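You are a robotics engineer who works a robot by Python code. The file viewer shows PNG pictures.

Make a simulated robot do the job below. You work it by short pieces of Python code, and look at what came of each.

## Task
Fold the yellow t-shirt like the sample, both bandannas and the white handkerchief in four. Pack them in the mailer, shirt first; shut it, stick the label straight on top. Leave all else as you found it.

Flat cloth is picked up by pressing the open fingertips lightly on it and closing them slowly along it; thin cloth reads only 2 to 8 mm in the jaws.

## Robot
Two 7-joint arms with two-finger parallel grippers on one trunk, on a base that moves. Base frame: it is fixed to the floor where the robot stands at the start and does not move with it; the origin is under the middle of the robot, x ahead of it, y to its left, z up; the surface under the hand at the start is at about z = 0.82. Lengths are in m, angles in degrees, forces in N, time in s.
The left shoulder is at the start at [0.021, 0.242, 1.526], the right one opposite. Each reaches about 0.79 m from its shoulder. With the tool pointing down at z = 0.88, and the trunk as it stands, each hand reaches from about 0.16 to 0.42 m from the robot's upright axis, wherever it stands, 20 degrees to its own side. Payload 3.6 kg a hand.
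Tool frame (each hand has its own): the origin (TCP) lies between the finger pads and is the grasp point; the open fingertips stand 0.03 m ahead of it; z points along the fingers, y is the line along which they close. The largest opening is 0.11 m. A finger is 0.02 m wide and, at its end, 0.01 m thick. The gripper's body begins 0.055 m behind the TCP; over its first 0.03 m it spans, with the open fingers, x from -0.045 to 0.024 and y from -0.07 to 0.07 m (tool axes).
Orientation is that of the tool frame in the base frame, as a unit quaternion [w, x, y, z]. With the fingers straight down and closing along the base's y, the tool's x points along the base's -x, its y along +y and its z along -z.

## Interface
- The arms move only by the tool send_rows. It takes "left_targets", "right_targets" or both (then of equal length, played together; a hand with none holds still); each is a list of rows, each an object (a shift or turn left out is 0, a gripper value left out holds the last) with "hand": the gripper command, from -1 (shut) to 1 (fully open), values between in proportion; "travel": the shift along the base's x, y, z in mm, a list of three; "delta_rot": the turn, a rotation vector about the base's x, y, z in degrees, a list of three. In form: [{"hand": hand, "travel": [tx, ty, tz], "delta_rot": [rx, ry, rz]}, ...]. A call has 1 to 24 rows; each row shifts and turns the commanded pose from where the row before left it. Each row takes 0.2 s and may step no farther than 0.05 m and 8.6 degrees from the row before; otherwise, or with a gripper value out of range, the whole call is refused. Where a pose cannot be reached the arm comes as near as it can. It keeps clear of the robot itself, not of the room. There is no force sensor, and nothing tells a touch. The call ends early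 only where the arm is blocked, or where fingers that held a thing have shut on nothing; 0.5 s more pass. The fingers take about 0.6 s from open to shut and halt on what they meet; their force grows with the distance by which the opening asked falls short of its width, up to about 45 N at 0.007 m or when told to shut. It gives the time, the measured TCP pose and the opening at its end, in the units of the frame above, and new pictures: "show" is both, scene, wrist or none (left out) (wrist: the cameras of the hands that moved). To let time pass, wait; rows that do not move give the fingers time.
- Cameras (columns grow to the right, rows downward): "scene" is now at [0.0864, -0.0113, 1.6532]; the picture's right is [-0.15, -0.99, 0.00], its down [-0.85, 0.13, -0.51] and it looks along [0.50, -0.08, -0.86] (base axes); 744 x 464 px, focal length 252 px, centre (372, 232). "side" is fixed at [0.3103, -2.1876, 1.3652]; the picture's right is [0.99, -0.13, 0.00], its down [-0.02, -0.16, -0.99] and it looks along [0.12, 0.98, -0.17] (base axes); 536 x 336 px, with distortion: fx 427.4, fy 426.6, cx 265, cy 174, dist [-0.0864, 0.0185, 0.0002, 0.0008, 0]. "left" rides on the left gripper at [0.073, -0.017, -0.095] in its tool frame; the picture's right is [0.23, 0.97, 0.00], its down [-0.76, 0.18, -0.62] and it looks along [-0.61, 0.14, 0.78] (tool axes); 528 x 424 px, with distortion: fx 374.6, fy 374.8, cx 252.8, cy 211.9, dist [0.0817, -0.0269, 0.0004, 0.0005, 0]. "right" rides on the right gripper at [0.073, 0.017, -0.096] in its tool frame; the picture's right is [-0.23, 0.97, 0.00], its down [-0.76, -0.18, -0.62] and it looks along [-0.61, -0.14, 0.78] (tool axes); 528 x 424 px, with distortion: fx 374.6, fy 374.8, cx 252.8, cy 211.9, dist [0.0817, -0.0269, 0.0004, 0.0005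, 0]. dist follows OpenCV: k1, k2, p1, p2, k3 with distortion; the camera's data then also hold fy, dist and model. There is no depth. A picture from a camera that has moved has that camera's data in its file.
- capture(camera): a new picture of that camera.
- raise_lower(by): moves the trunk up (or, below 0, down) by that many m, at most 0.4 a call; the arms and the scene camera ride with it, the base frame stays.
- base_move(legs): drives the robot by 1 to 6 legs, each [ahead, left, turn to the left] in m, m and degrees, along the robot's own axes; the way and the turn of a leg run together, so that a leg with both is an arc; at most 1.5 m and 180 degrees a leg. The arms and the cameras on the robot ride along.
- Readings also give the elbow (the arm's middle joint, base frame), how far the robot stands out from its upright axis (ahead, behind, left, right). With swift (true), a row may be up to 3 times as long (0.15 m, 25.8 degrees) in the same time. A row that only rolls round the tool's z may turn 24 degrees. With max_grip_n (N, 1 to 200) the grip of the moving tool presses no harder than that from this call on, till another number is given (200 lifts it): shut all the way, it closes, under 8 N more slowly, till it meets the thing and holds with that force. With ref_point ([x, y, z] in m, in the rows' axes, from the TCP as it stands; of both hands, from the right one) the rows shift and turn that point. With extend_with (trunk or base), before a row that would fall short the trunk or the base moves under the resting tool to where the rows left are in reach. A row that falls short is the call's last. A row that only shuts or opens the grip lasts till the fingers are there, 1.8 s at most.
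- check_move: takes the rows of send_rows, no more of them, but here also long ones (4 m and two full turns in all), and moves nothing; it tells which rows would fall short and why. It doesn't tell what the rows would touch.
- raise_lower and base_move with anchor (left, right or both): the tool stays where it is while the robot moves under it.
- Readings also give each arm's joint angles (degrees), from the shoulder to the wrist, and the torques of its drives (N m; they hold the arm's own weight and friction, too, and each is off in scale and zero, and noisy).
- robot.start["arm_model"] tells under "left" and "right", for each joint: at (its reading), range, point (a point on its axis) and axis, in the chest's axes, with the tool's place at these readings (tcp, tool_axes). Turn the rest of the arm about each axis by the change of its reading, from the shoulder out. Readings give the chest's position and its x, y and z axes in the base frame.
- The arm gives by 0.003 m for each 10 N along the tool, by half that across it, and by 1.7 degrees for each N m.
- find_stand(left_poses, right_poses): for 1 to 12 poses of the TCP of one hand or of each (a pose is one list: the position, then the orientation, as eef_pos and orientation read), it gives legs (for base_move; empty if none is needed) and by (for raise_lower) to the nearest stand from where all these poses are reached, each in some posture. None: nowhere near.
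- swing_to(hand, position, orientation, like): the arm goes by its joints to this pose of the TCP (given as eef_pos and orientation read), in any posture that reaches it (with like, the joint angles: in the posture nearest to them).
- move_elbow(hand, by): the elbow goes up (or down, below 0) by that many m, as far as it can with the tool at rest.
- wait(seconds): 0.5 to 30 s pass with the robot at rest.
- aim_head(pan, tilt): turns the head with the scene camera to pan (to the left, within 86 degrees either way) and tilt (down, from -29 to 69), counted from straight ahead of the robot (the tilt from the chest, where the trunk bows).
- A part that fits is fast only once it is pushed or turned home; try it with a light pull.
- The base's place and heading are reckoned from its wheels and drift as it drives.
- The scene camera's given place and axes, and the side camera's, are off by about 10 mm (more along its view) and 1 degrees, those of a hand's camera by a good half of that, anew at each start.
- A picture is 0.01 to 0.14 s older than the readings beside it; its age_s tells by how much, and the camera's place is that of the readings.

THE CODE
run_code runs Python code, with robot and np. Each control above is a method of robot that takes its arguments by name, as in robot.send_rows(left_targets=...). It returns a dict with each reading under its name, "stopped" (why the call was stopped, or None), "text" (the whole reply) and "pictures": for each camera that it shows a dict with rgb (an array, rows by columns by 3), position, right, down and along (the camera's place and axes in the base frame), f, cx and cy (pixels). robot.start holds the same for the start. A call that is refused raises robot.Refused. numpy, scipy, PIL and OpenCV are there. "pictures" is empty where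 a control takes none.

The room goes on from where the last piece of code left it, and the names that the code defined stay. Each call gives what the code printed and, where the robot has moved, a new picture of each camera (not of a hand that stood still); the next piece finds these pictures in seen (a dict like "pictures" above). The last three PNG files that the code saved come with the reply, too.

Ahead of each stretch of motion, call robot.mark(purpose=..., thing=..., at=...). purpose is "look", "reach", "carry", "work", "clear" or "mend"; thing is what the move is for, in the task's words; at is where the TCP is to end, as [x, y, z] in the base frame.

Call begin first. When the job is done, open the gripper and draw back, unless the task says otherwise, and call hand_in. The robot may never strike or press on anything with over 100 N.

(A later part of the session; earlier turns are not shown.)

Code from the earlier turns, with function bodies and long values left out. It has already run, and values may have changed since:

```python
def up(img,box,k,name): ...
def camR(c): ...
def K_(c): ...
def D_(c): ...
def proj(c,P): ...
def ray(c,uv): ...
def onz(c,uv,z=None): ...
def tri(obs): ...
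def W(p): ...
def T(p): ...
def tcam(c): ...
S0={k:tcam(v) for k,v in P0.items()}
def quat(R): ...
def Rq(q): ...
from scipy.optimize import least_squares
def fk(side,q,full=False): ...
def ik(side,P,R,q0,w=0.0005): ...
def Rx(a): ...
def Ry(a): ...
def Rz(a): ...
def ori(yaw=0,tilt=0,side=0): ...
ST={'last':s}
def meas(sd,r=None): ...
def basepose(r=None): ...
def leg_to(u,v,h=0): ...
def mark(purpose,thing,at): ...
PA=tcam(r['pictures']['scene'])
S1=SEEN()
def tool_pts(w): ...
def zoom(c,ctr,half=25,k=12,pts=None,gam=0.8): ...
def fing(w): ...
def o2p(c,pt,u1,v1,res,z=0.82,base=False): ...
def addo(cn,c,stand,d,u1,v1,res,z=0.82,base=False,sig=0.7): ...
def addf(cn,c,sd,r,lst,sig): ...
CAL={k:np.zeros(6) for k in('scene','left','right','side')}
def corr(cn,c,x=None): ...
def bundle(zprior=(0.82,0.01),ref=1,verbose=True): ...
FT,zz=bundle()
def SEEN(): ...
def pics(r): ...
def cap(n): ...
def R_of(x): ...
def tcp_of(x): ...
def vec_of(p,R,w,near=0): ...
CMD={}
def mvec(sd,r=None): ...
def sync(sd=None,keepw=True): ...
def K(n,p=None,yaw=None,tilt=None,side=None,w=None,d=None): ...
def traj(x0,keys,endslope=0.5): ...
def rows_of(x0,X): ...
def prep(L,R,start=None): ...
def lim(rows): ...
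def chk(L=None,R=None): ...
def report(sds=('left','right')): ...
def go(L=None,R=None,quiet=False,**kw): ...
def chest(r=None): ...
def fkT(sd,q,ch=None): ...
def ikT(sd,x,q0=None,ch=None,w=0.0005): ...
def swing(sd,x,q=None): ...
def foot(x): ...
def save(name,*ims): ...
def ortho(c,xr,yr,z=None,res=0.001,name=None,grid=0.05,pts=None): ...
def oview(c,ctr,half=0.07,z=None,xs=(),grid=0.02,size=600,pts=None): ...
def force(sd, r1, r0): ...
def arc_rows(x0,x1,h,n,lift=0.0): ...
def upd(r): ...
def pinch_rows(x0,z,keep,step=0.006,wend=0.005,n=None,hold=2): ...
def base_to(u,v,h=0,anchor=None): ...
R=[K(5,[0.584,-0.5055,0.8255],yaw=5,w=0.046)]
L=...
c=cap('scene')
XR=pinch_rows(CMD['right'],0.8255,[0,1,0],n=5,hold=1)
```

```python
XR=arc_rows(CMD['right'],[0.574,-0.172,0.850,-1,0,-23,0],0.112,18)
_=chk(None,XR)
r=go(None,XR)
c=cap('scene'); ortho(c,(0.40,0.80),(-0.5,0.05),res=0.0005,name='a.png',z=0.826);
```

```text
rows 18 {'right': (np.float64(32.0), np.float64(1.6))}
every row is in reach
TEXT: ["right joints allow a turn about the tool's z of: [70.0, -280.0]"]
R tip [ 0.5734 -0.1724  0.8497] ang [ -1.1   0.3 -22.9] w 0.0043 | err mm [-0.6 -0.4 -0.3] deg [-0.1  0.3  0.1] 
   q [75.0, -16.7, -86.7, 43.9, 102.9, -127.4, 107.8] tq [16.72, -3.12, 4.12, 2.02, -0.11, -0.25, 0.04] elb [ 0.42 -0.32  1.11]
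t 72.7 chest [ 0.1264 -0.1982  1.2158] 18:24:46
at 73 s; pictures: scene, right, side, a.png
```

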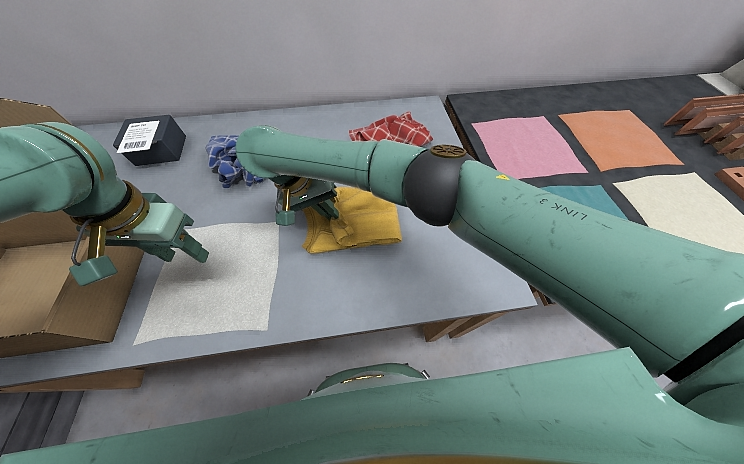

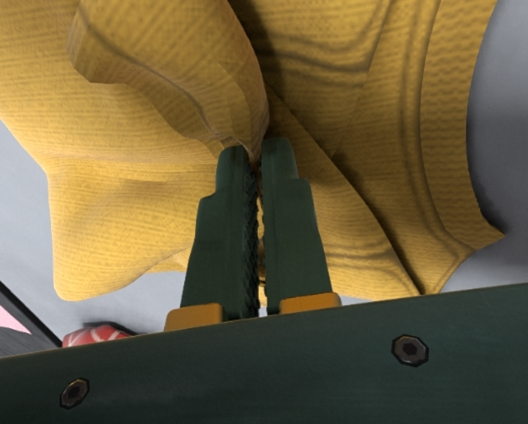

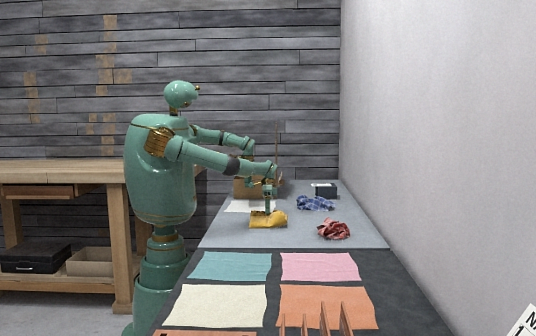

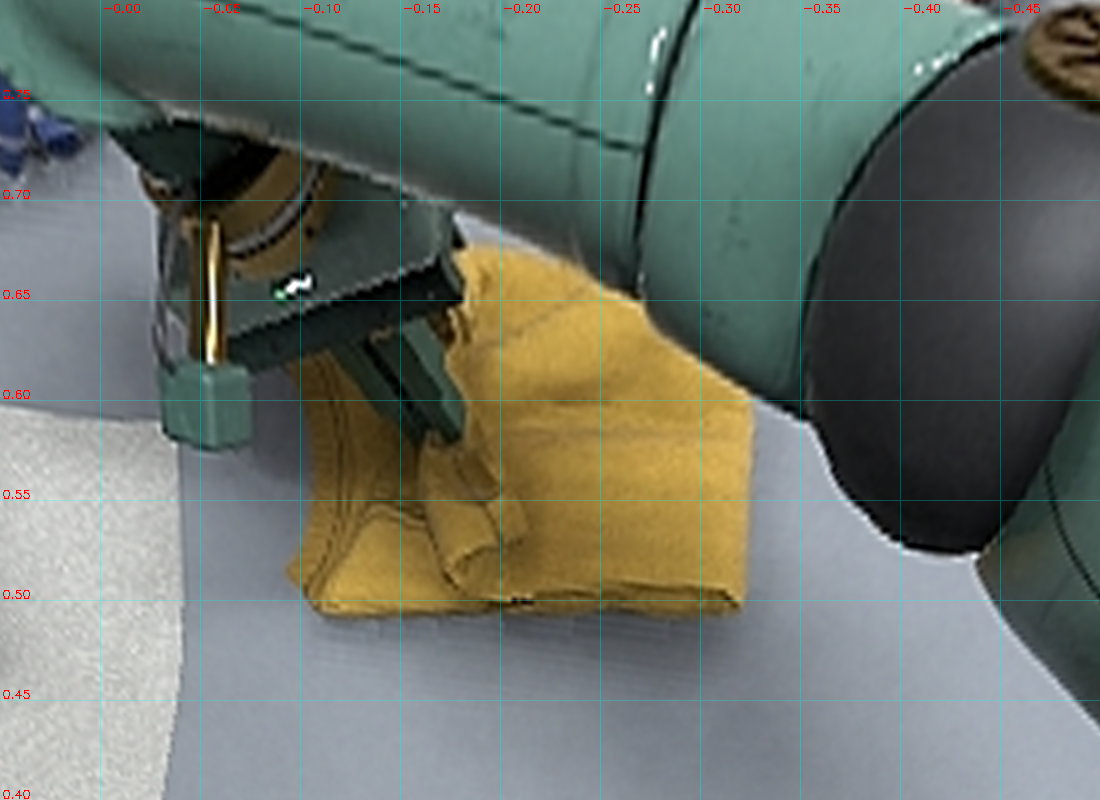

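```python
mark('clear','yellow t-shirt',[0.53,-0.3,0.95])
R=[K(3,[0.574,-0.160,0.846],side=-8,w=0.026),K(6,[0.574,-0.090,0.842],side=3,w=0.026),K(3,[0.565,-0.085,0.89],side=6),K(9,[0.52,-0.40,0.93],side=0,yaw=20,w=0.05)]
r=go(None,R)
c=cap('scene'); ortho(c,(0.40,0.80),(-0.5,0.05),res=0.0005,name='a.png',z=0.83);
```

```text
TEXT: ["right joints allow a turn about the tool's z of: [90.0, -280.0]"]
R tip [ 0.5191 -0.4006  0.9305] ang [20.   0.3  0.2] w 0.0482 | err mm [-0.9 -0.6  0.5] deg [0.  0.3 0.2] 
   q [71.2, 45.6, -69.5, 113.1, 115.4, -120.9, 84.5] tq [13.86, 1.79, 6.69, 1.48, 0.16, -0.08, -0.02] elb [ 0.36 -0.64  1.12]
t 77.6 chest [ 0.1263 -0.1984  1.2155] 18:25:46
at 78 s; pictures: scene, right, side, a.png
```

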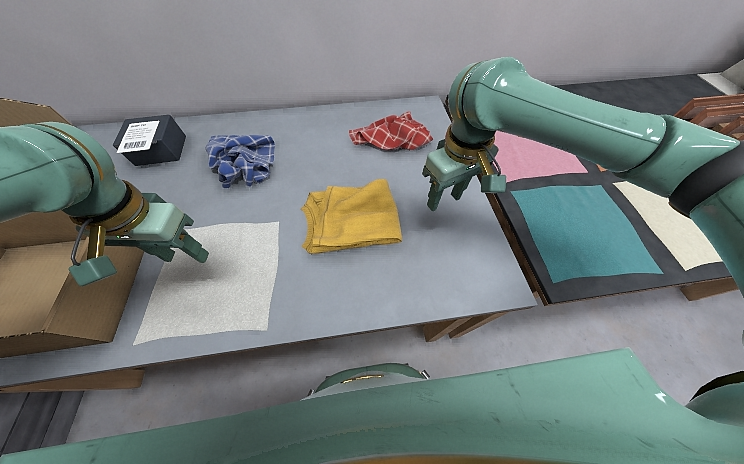

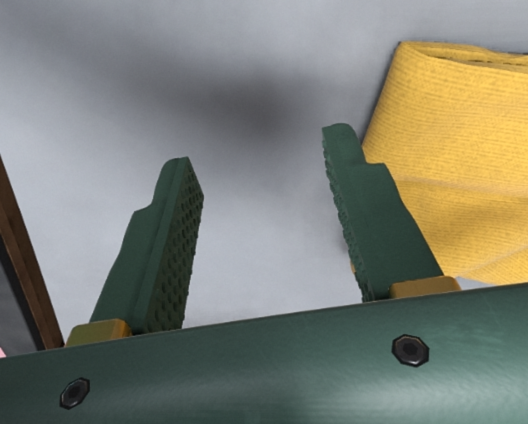

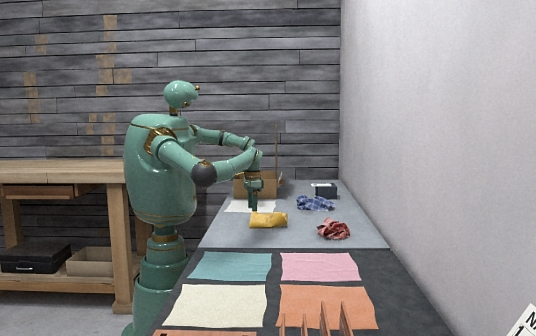

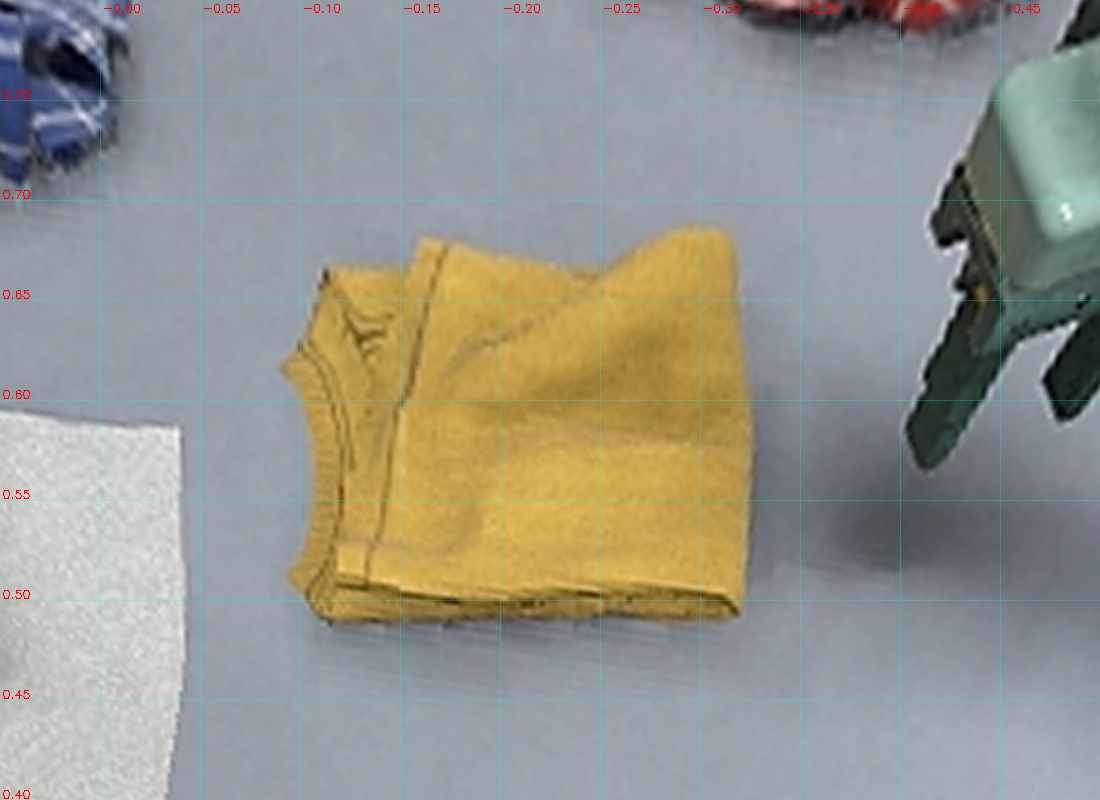

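```python
S8=SEEN()
save('a.png',zoom(S8['side'],(268,219),half=30,k=12),zoom(S8['scene'],(353,215),half=60,k=6))
print(tri([(S8['scene'],(383,179)),(S8['side'],(283,213))]))
print(proj(S8['side'],[[0.495,-0.32,0.819],[0.665,-0.32,0.819],[0.665,-0.32,0.85],[0.495,-0.1,0.819],[0.665,-0.1,0.819],[0.314,-0.5666,0.819],[0.3611,0.2637,0.819]]))
```

```text
(array([ 0.6611, -0.299 ,  0.8768]), [array([-1.5, -5.8]), array([-2.5,  2.2])])
[[242.4195 228.9267]
 [281.3735 229.2439]
 [281.423  222.3883]
 [245.9563 215.757 ]
 [280.871  216.0082]
 [190.173  247.2259]
 [227.0702 198.9351]]
at 78 s; pictures: a.png
```

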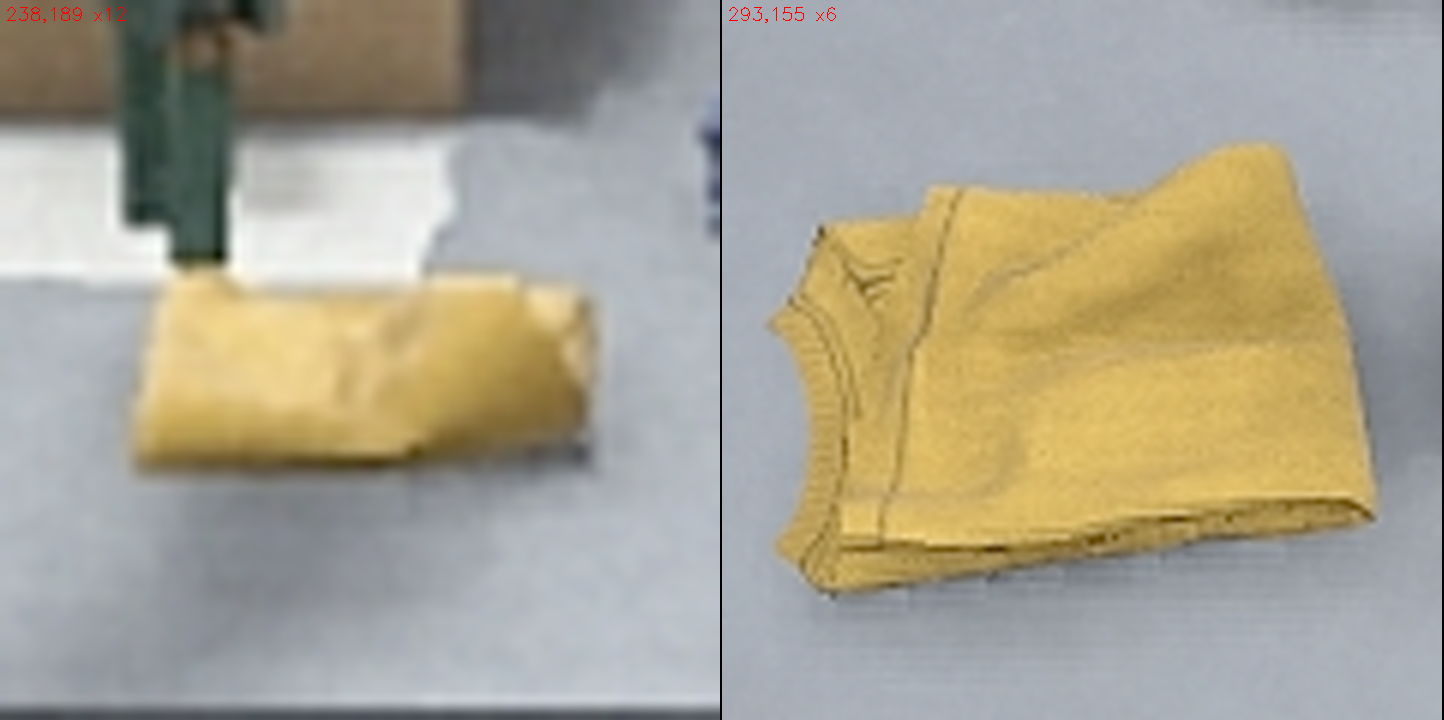

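```python
mark('work','yellow t-shirt',[0.638,-0.28,0.87])
R=[K(9,[0.636,-0.318,0.89],yaw=70,w=0.024),K(6,[0.638,-0.285,0.843],yaw=78),K(2,[0.638,-0.278,0.838]),K(3,[0.634,-0.285,0.885]),K(4,[0.57,-0.40,0.92],yaw=60)]
r=go(None,R)
c=cap('scene'); ortho(c,(0.40,0.80),(-0.5,0.05),res=0.0005,name='a.png',z=0.83);
save('b.png',zoom(cap('side'),(268,219),half=30,k=12))
```

```text
TEXT: ["right joints allow a turn about the tool's z of: [140.0, -220.0]"]
R tip [ 0.5692 -0.4005  0.9204] ang [59.9  0.3  0. ] w 0.0234 | err mm [-0.8 -0.5  0.4] deg [-0.1  0.3  0. ] 
   q [66.8, 38.4, -61.8, 100.1, 112.7, -126.3, 38.2] tq [15.72, 1.59, 6.25, 1.96, 0.16, -0.15, -0.04] elb [ 0.38 -0.61  1.09]
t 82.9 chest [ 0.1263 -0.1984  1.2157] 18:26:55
at 83 s; pictures: scene, right, side, a.png, b.png
```

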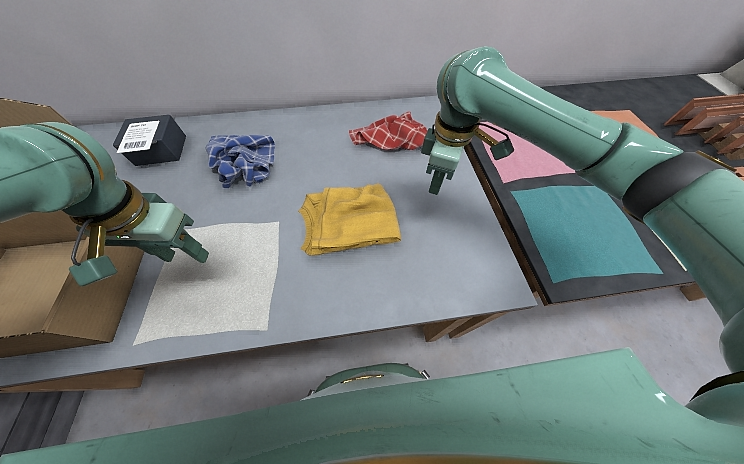

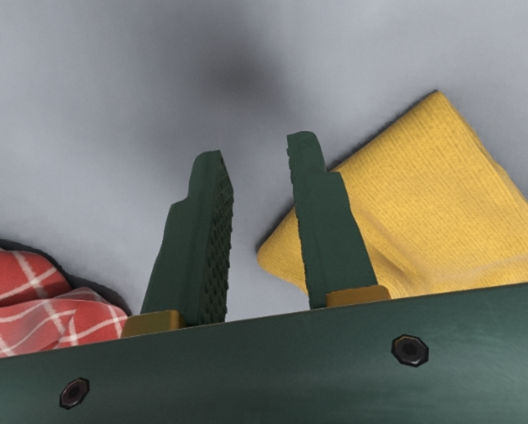

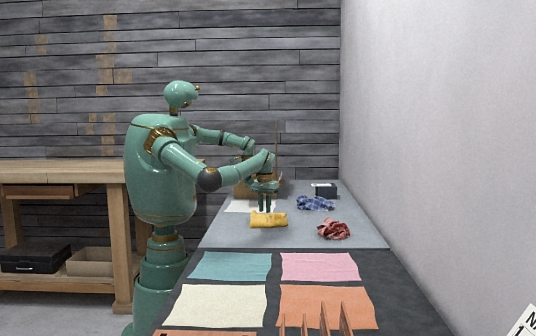

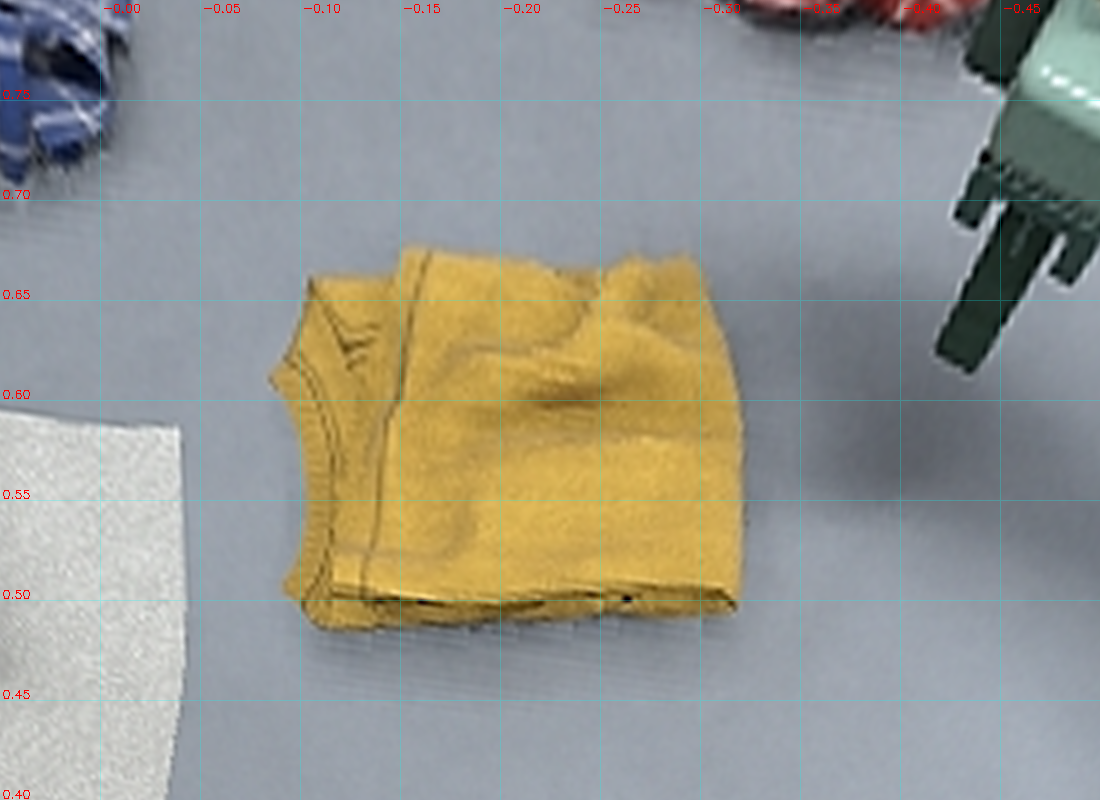

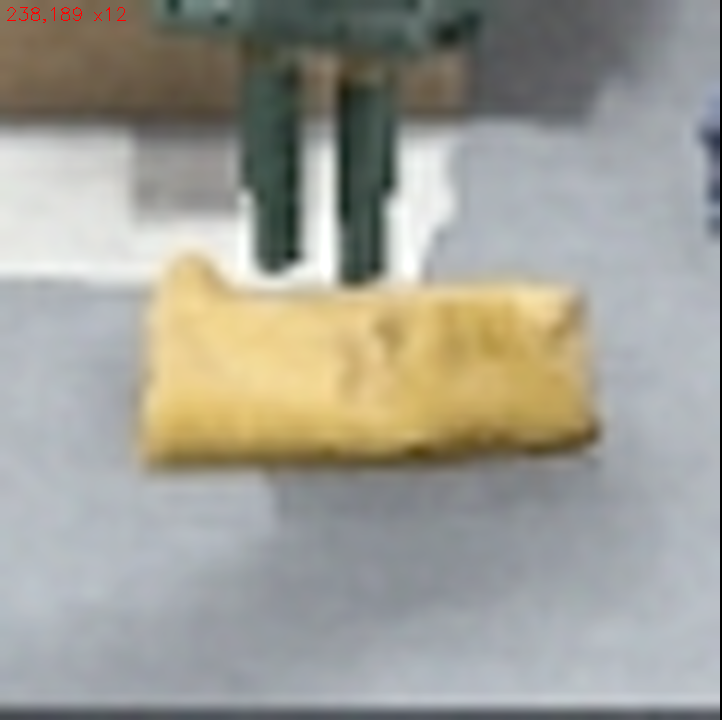

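```python
mark('reach','yellow t-shirt',[0.577,-0.304,0.856])
L=[K(12,[0.575,-0.298,0.872],yaw=0,tilt=0,side=0,w=0.05),K(5,[0.577,-0.304,0.8265])]
R=[K(9,[0.47,-0.53,0.95],yaw=20,w=0.04)]
_=chk(L,R)
r=go(L,R)
c=cap('left'); save('a.png',oview(c,CMD['left'],half=0.08,z=0.83,xs=[mvec('left')]))
```

```text
rows 17 {'left': (np.float64(45.8), np.float64(1.2)), 'right': (np.float64(23.1), np.float64(5.5))}
every row is in reach
TEXT: ["left joints allow a turn about the tool's z of: [260.0, -80.0]", "right joints allow a turn about the tool's z of: [110.0, -260.0]"]
L tip [ 0.5766 -0.3059  0.8267] ang [-0.3  0.  -0.1] w 0.0497 | err mm [-0.4 -1.9  0.2] deg [-0.3  0.  -0.1] 
   q [75.3, -15.8, -88.2, 44.2, 98.9, -96.4, 90.5] tq [14.3, -2.1, 6.56, 2.85, -0.2, -0.04, -0.07] elb [ 0.42 -0.07  1.1 ]
R tip [ 0.4696 -0.5313  0.9507] ang [20.3  0.3 -0. ] w 0.0400 | err mm [-0.4 -1.3  0.7] deg [ 0.3  0.3 -0. ] 
   q [62.2, 71.1, -58.3, 123.0, 118.4, -115.4, 66.5] tq [9.83, 5.43, 6.71, 0.77, 0.07, 0.01, -0.05] elb [ 0.26 -0.73  1.15]
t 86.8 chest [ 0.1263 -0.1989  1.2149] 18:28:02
at 87 s; pictures: scene, right, left, side, a.png
```

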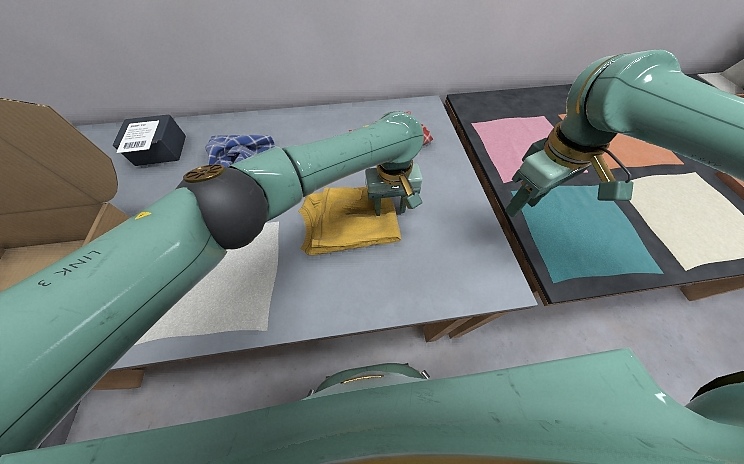

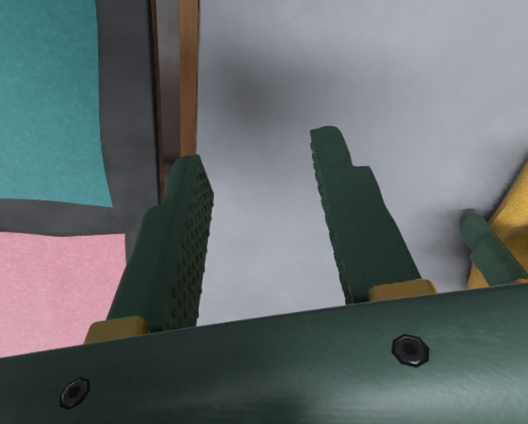

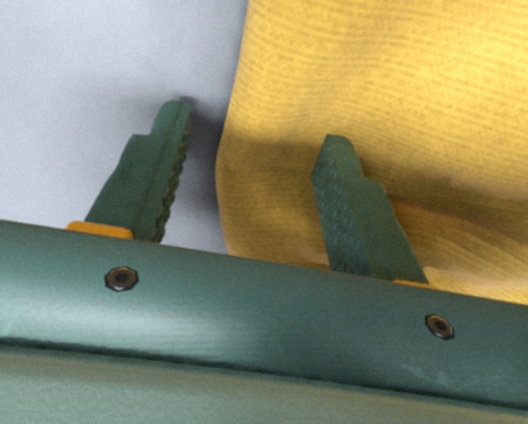

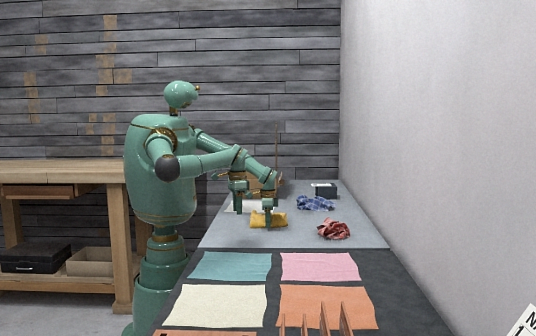

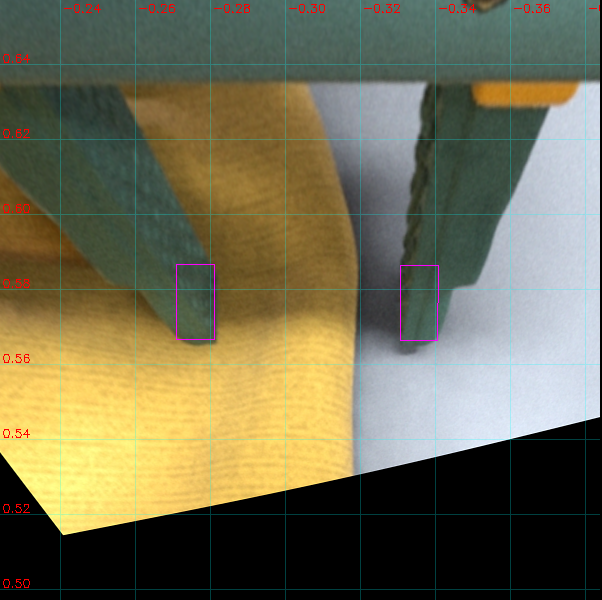

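```python
r=go(pinch_rows(CMD['left'],0.8228,[0,1,0],n=6,hold=1,wend=0.008))
```

```text
TEXT: ["left joints allow a turn about the tool's z of: [260.0, -80.0]"]
L tip [ 0.5768 -0.2862  0.8256] ang [-0.  -0.1 -0.4] w 0.0076 | err mm [-0.2 -3.2  2.8] deg [-0.  -0.1 -0.4] 
   q [75.0, -10.8, -88.2, 51.0, 99.0, -97.0, 92.5] tq [12.38, -0.47, 5.65, 1.72, -0.39, -0.42, -0.19] elb [ 0.42 -0.04  1.1 ]
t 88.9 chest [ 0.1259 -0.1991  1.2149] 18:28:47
at 89 s; pictures: scene, left, side
```

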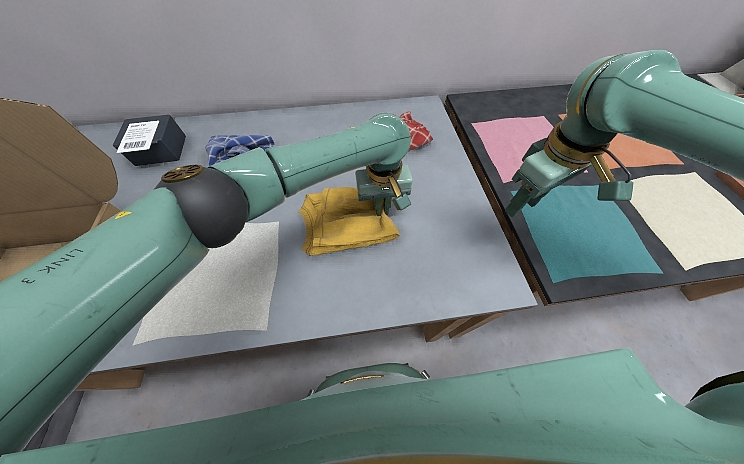

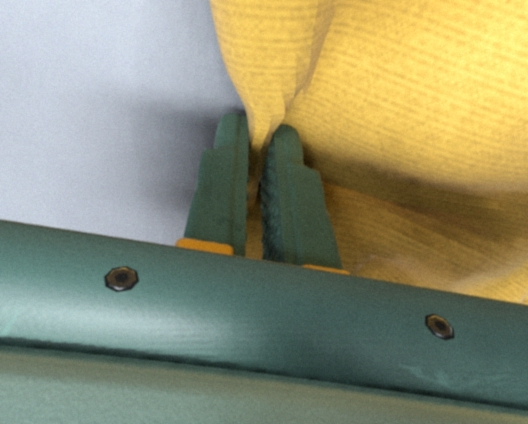

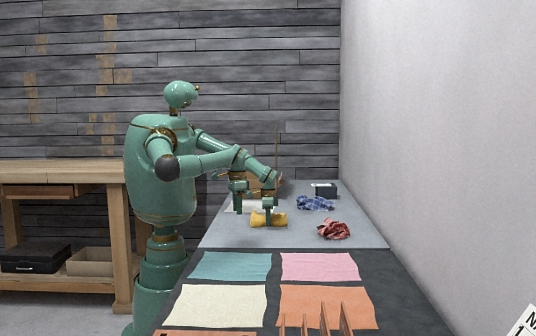

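```python
mark('carry','yellow t-shirt',[0.48,0.50,0.87])
L=[K(4,[0.576,-0.265,0.89]),K(5,[0.565,-0.175,0.995],side=-10),K(9,[0.50,-0.03,1.14],side=-30)]
_=chk(L,None)
for x in traj(CMD['left'],L)[[8,13,17]]:
    q,e,er=ikT('left',x,ST['last']['left_joint angles']); print(q.round(),e,er)
```

```text
rows 18 {'left': (np.float64(31.4), np.float64(2.6))}
every row is in reach
[  87.   20.  -77.   93.  120. -110.  107.] 0.0011962679720680758 0.00018410287799408405
[  93.   44.  -70.  110.  135. -105.  100.] 0.00047628104641203194 9.513057360485939e-05
[  93.   57.  -62.  114.  147. -105.   95.] 0.0007089836579626527 0.0001731800563674506
at 89 s; pictures: scene, side
```

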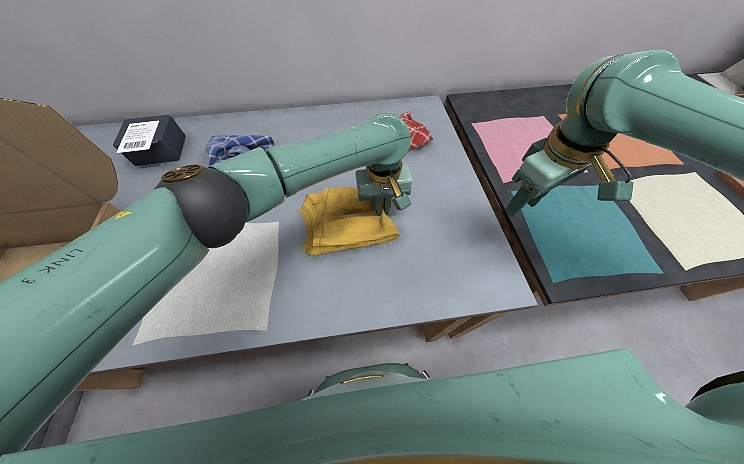

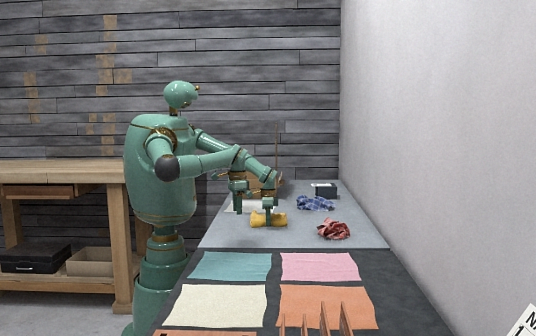

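```python
L=[K(4,[0.576,-0.265,0.89]),K(5,[0.565,-0.175,0.995],side=-10),K(9,[0.482,-0.04,1.14],side=-30)]
r=go(L,None)
save('a.png',zoom(cap('side'),(245,175),half=60,k=6),zoom(cap('scene'),(230,230),half=180,k=2))
```

```text
TEXT: ["left joints allow a turn about the tool's z of: [310.0, -110.0]"]
L tip [ 0.4821 -0.0416  1.1407] ang [ -0.1   0.1 -29.7] w 0.0068 | err mm [ 0.1 -1.6  0.7] deg [-0.1  0.1  0.3] 
   q [92.4, 56.6, -60.5, 118.7, 146.1, -104.7, 98.9] tq [11.51, 0.63, 9.64, -1.01, 0.14, 0.21, -0.07] elb [0.34 0.29 1.21]
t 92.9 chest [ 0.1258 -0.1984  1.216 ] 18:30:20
at 94 s; pictures: scene, left, side, a.png
```

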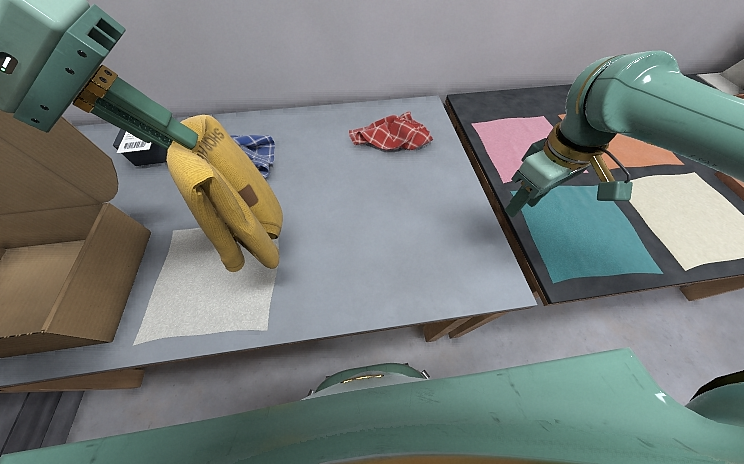

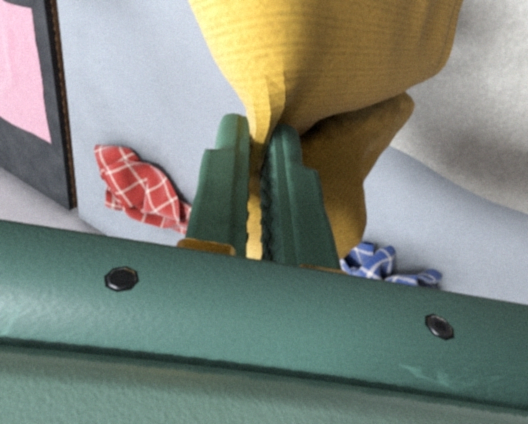

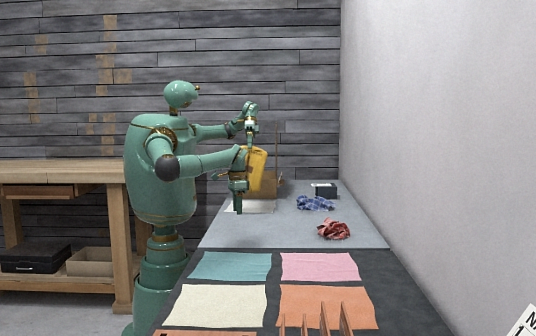

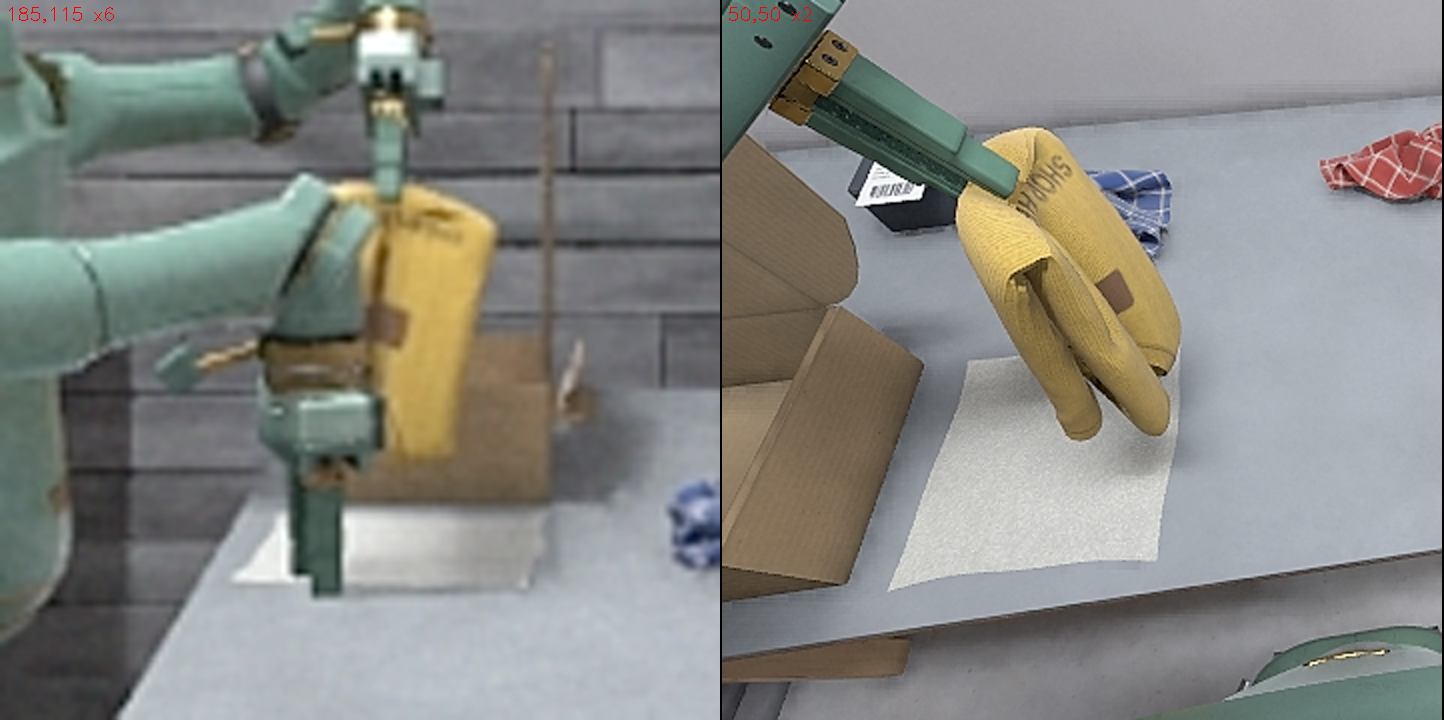

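```python
S9=SEEN(); C0={k:corr(k,v) for k,v in S0.items()}; C1={k:corr(k,v) for k,v in S1.items()}; CA=corr('scene',PA)
save('a.png',zoom(S9['scene'],(85,275),half=85,k=5),zoom(C0['scene'],(245,245),half=70,k=6))
save('b.png',zoom(C1['left'],(380,135),half=140,k=3),zoom(C0['left'],(190,170),half=105,k=4))
```

```text
at 94 s; pictures: a.png, b.png
```

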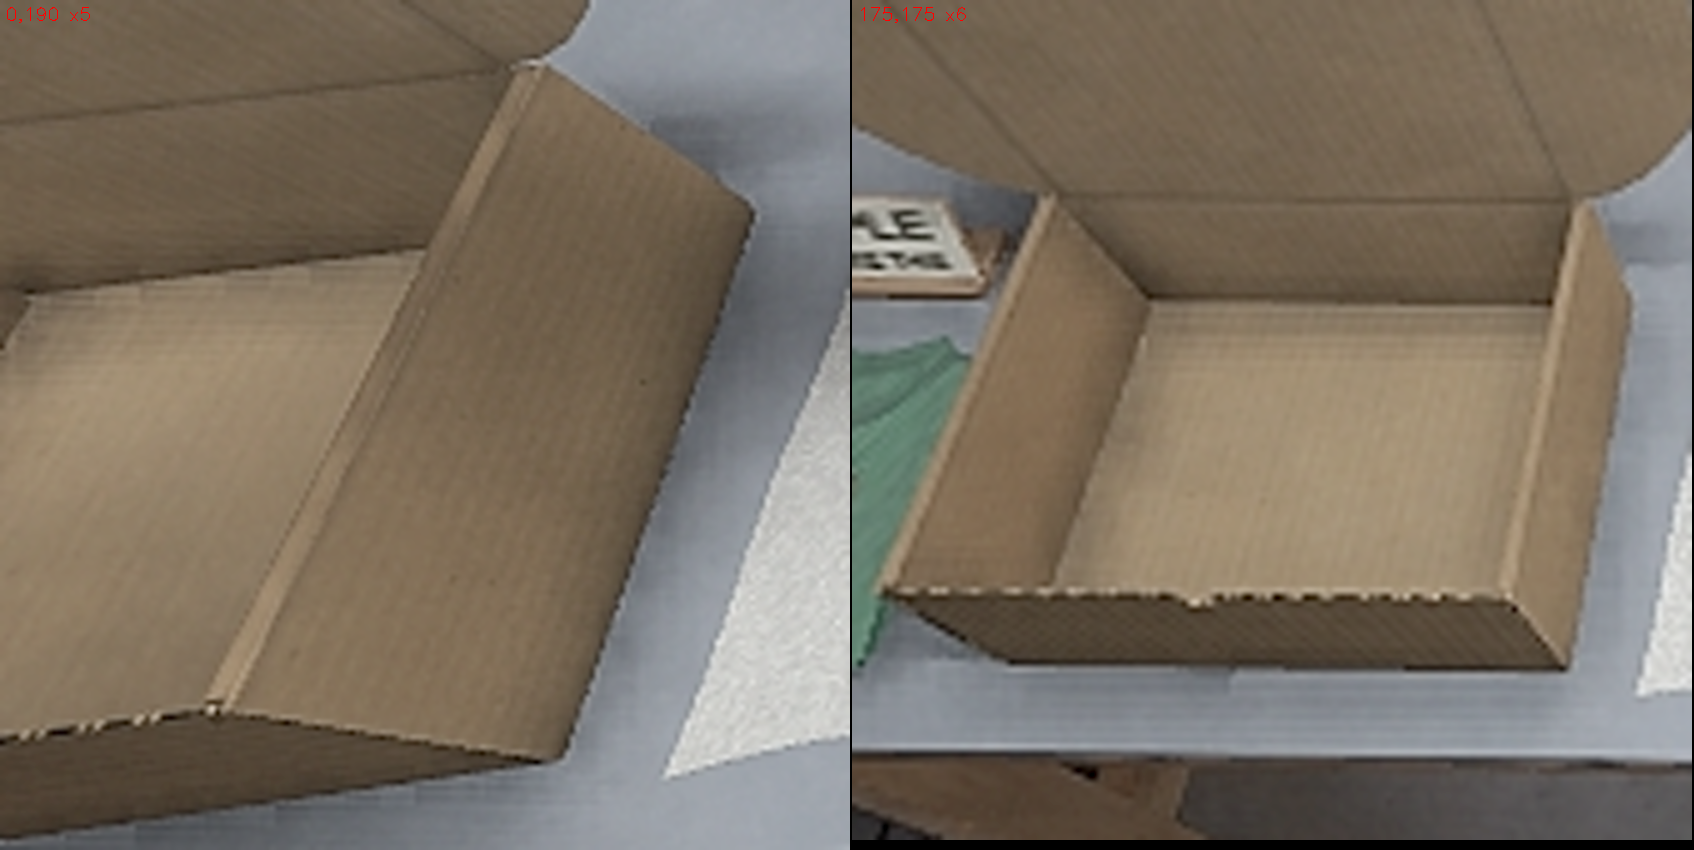

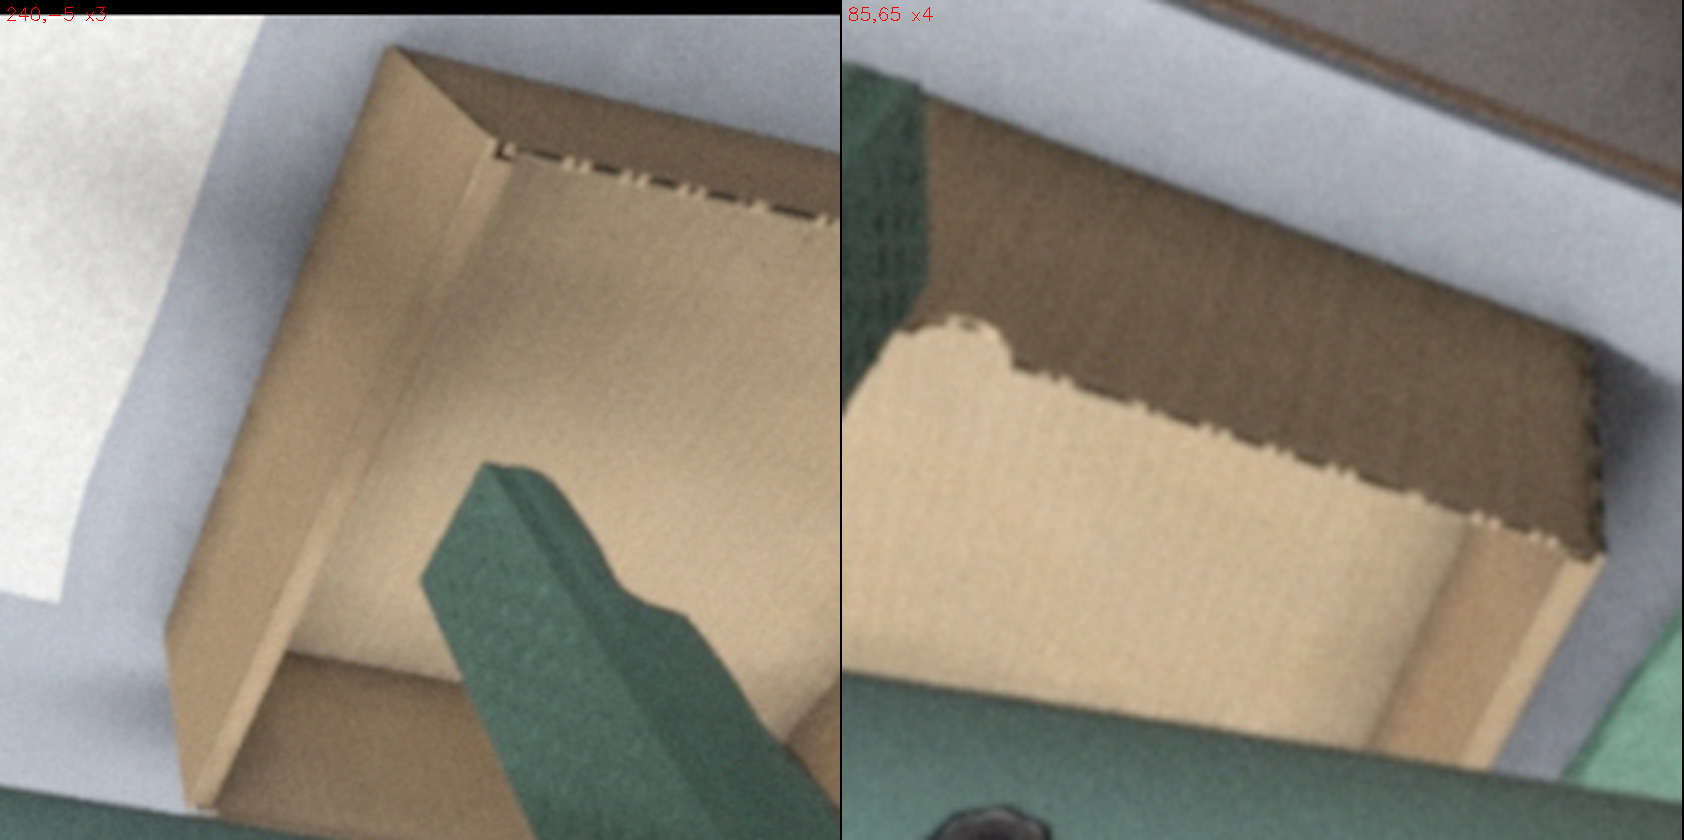

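```python
def Z(x0,y0,k,px,py,ox=0): return (x0+(px-ox)/k-0.5,y0+py/k-0.5)
def shift(c,d):
    c=dict(c); c['position']=c['position']+np.array(d); return c
C0={k:shift(corr(k,v),[-0.004,-0.0007,0]) for k,v in S0.items()}
print('FRtop',tri([(S9['scene'],Z(0,190,5,224,711)),(C0['scene'],Z(175,175,6,1515,600,852)),(C1['left'],Z(240,-5,3,497,142))]))
print('BRtop',tri([(S9['scene'],Z(0,190,5,546,66)),(C0['scene'],Z(175,175,6,1590,201,852)),(C1['left'],Z(240,-5,3,190,805))]))
print('BRbot',tri([(S9['scene'],Z(0,190,5,757,205)),(C0['scene'],Z(175,175,6,1633,297,852)),(C1['left'],Z(240,-5,3,164,630))]))
print('FRbot',tri([(S9['scene'],Z(0,190,5,564,760)),(C0['scene'],Z(175,175,6,1568,668,852)),(C1['left'],Z(240,-5,3,390,45))]))
print('FLtop',tri([(C0['scene'],Z(175,175,6,880,592,852)),(C0['left'],Z(85,65,4,1606,552,842))]))
print('BLin',tri([(S9['scene'],Z(0,190,5,27,292)),(C0['scene'],Z(175,175,6,1149,298,852))]))
# side camera: table points
sd0=S0['side']
obs=[(np.r_[FT['L'],0.819],(180+88/5-.5,100+740/5-.5)),(np.r_[FT['F'],0.821],(180+222/5-.5,100+718/5-.5)),(np.r_[FT['E'],0.821],(180+642/5-.5,100+720/5-.5)),(np.r_[FT['O'],0.821],(180+173/5-.5,100+602/5-.5)),(np.r_[FT['J'],0.82],(180+219/5-.5,100+560/5-.5)),(np.r_[FT['G'],0.82],(180+464/5-.5,100+562/5-.5)),(np.r_[FT['H'],0.82],(180+481/5-.5,100+503/5-.5)),(np.r_[FT['K'],0.819],(180+270/5-.5,100+493/5-.5))]
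o=least_squares(lambda x:np.r_[np.ravel([(proj(corr('side',sd0,x),P)[0]-px)/0.6 for P,px in obs]),x[:3]/0.012,x[3:]/0.008],np.zeros(6),x_scale=0.01)
CAL['side']=o.x; print(o.x,o.fun[:16].round(1))
S9=SEEN()
def onplane(c,uv,ax,val):
    d=ray(c,uv); t=(val-c['position'][ax])/d[:,ax]; return c['position']+d*t[:,None]
print(onplane(S9['side'],[Z(185,115,6,390,197),Z(185,115,6,400,460),Z(185,115,6,455,455),Z(185,115,6,497,225)],1,-0.04))
print(onplane(S9['side'],[Z(185,115,6,546,42),Z(185,115,6,548,382)],1,0.275))
```

```text
FRtop (array([0.3604, 0.263 , 0.9343]), [array([0. , 0.2]), array([-0.5, -0.2]), array([-1.9, -0.9])])
BRtop (array([0.6085, 0.267 , 0.9277]), [array([0.3, 0.5]), array([-0.1,  0.1]), array([-0.2,  1.2])])
BRbot (array([0.6104, 0.2666, 0.8162]), [array([0.2, 0.2]), array([0.2, 0.6]), array([0.3, 2.1])])
FRbot (array([0.3625, 0.266 , 0.8169]), [array([-0.2, -0.2]), array([0.2, 0.4]), array([0. , 1.1])])
FLtop (array([0.3606, 0.5846, 0.9255]), [array([0.3, 0.5]), array([0.2, 1.7])])
BLin (array([0.6047, 0.5789, 0.8206]), [array([0. , 0.2]), array([ 0. , -0.1])])
[ 0.0019  0.0166 -0.0087  0.0059 -0.0009 -0.0085] [-0.3 -1.3  0.1  1.   1.7  0.6 -0.9  0.1 -0.4 -0.8  0.4 -0.6 -0.8  0.2  0.1  0.6]
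[[ 0.4825 -0.04    1.1463]
 [ 0.487  -0.04    0.9263]
 [ 0.5328 -0.04    0.9304]
 [ 0.5697 -0.04    1.1226]]
[[0.6054 0.275  1.2568]
 [0.6049 0.275  0.935 ]]
at 94 s; pictures: none, as the robot has not moved
```

```python
print(onz(S9['scene'],[(232,270)],0.965),onz(S9['scene'],[(272,266),(275,236)],0.93))
r=base_to(0.082,0.0)
L=[K(4,[0.485,0.215,1.178]),K(6,[0.485,0.335,1.16]),K(6,[0.485,0.338,1.05],side=-28)]
_=chk(L+[K(3,[0.485,0.43,0.945],side=-22),K(3,[0.485,0.522,0.853],side=0)],None)
```

```text
[[ 0.4086 -0.0179  0.965 ]] [[ 0.4235 -0.067   0.93  ]
 [ 0.4836 -0.069   0.93  ]]
base [ 0.0906 -0.0025 -0.2   ]
L tip [0.488  0.1536 1.1397] ang [ -0.   -0.1 -30.1] w 0.0068 | err mm [0. 0. 0.] deg [0. 0. 0.] 
   q [92.0, 56.7, -60.4, 118.6, 146.1, -104.4, 98.6] tq [11.13, 1.31, 10.15, -0.7, 0.12, 0.3, -0.21] elb [0.34 0.48 1.21]
R tip [ 0.4749 -0.3356  0.9509] ang [20.3  0.2 -0. ] w 0.0400 | err mm [0. 0. 0.] deg [0. 0. 0.] 
   q [62.1, 71.0, -58.4, 123.0, 118.2, -115.3, 66.4] tq [10.28, 5.3, 6.66, 0.92, 0.1, -0.1, 0.01] elb [ 0.26 -0.53  1.16]
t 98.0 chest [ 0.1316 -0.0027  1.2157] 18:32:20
rows 22 {'left': (np.float64(52.0), np.float64(9.1))}
left hand would fall short: row 8, 9, 10 (row 8: joint 5 at its end (1 is at the shoulder); short by 0.017 m and 0.0 degrees; another posture of the arm reaches the last pose; with extend_with the robot looks for a place from which the rows are in reach)
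at 99 s; pictures: scene, right, left, side
```

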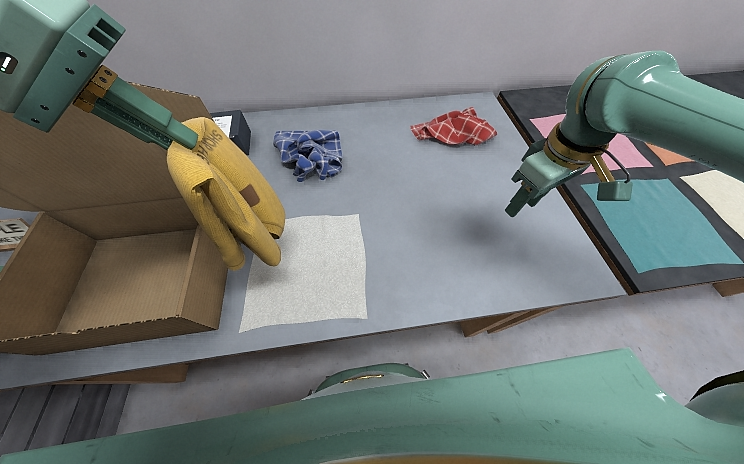

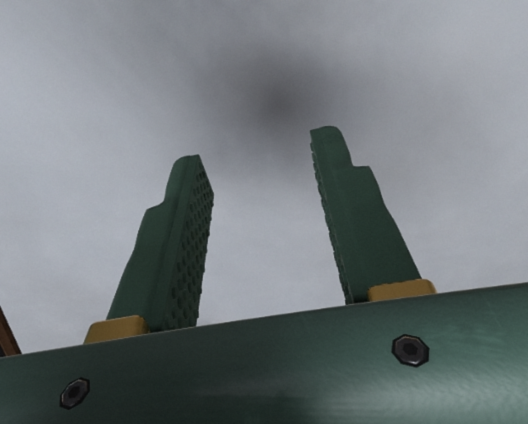

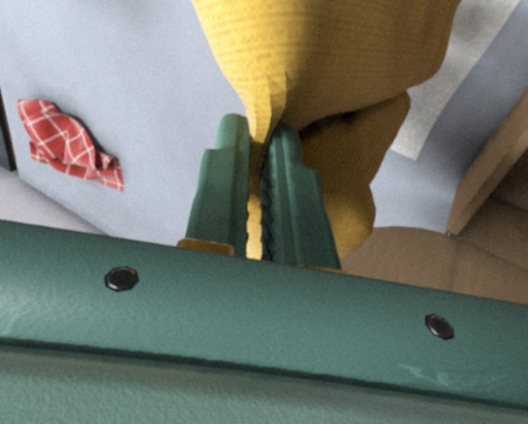

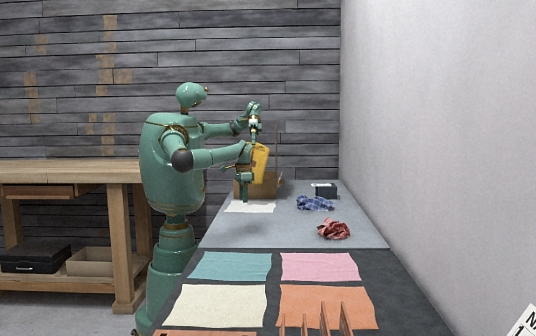

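```python
def reach(L=None,R=None):
    X,rows,n=prep(L,R)
    if n>24:
        idx=np.unique(np.linspace(0,n-1,24).round().astype(int)); rows={sd:rows_of(CMD[sd],X[sd][idx]) for sd in X}
    return robot.check_move(**{sd+'_targets':v for sd,v in rows.items()})['text']
for sdv,tl in((-45,0),(-15,0),(-30,10),(-55,0)):
    L=[K(4,[0.485,0.215,1.172],side=(sdv-30)/2,tilt=tl/2),K(6,[0.485,0.33,1.15],side=sdv,tilt=tl),K(6,[0.485,0.338,1.05],side=-28,tilt=0),K(3,[0.485,0.43,0.945],side=-22),K(3,[0.485,0.522,0.853],side=0)]
    print(sdv,tl,reach(L))
c=cap('scene'); ortho(c,(0.28,0.75),(-0.6,0.65),res=0.001,name='a.png',pts=[FT[k] for k in 'GHIJKLQ']);
```

```text
-45 0 left hand would fall short: row 7, 8, 9, 10, 11, 12 (row 7: joint 5 at its end (1 is at the shoulder); short by 0.005 m and 0.0 degrees; another posture of the arm reaches the last pose; with extend_with the robot looks for a place from which the rows are in reach)
-15 0 every row is in reach
-30 10 every row is in reach
-55 0 left hand would fall short: row 7, 8, 9, 10, 11, 12 (row 7: joint 5 at its end (1 is at the shoulder); short by 0.015 m and 2.0 degrees; another posture of the arm reaches the last pose; with extend_with the robot looks for a place from which the rows are in reach)
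at 101 s; pictures: scene, side, a.png
```

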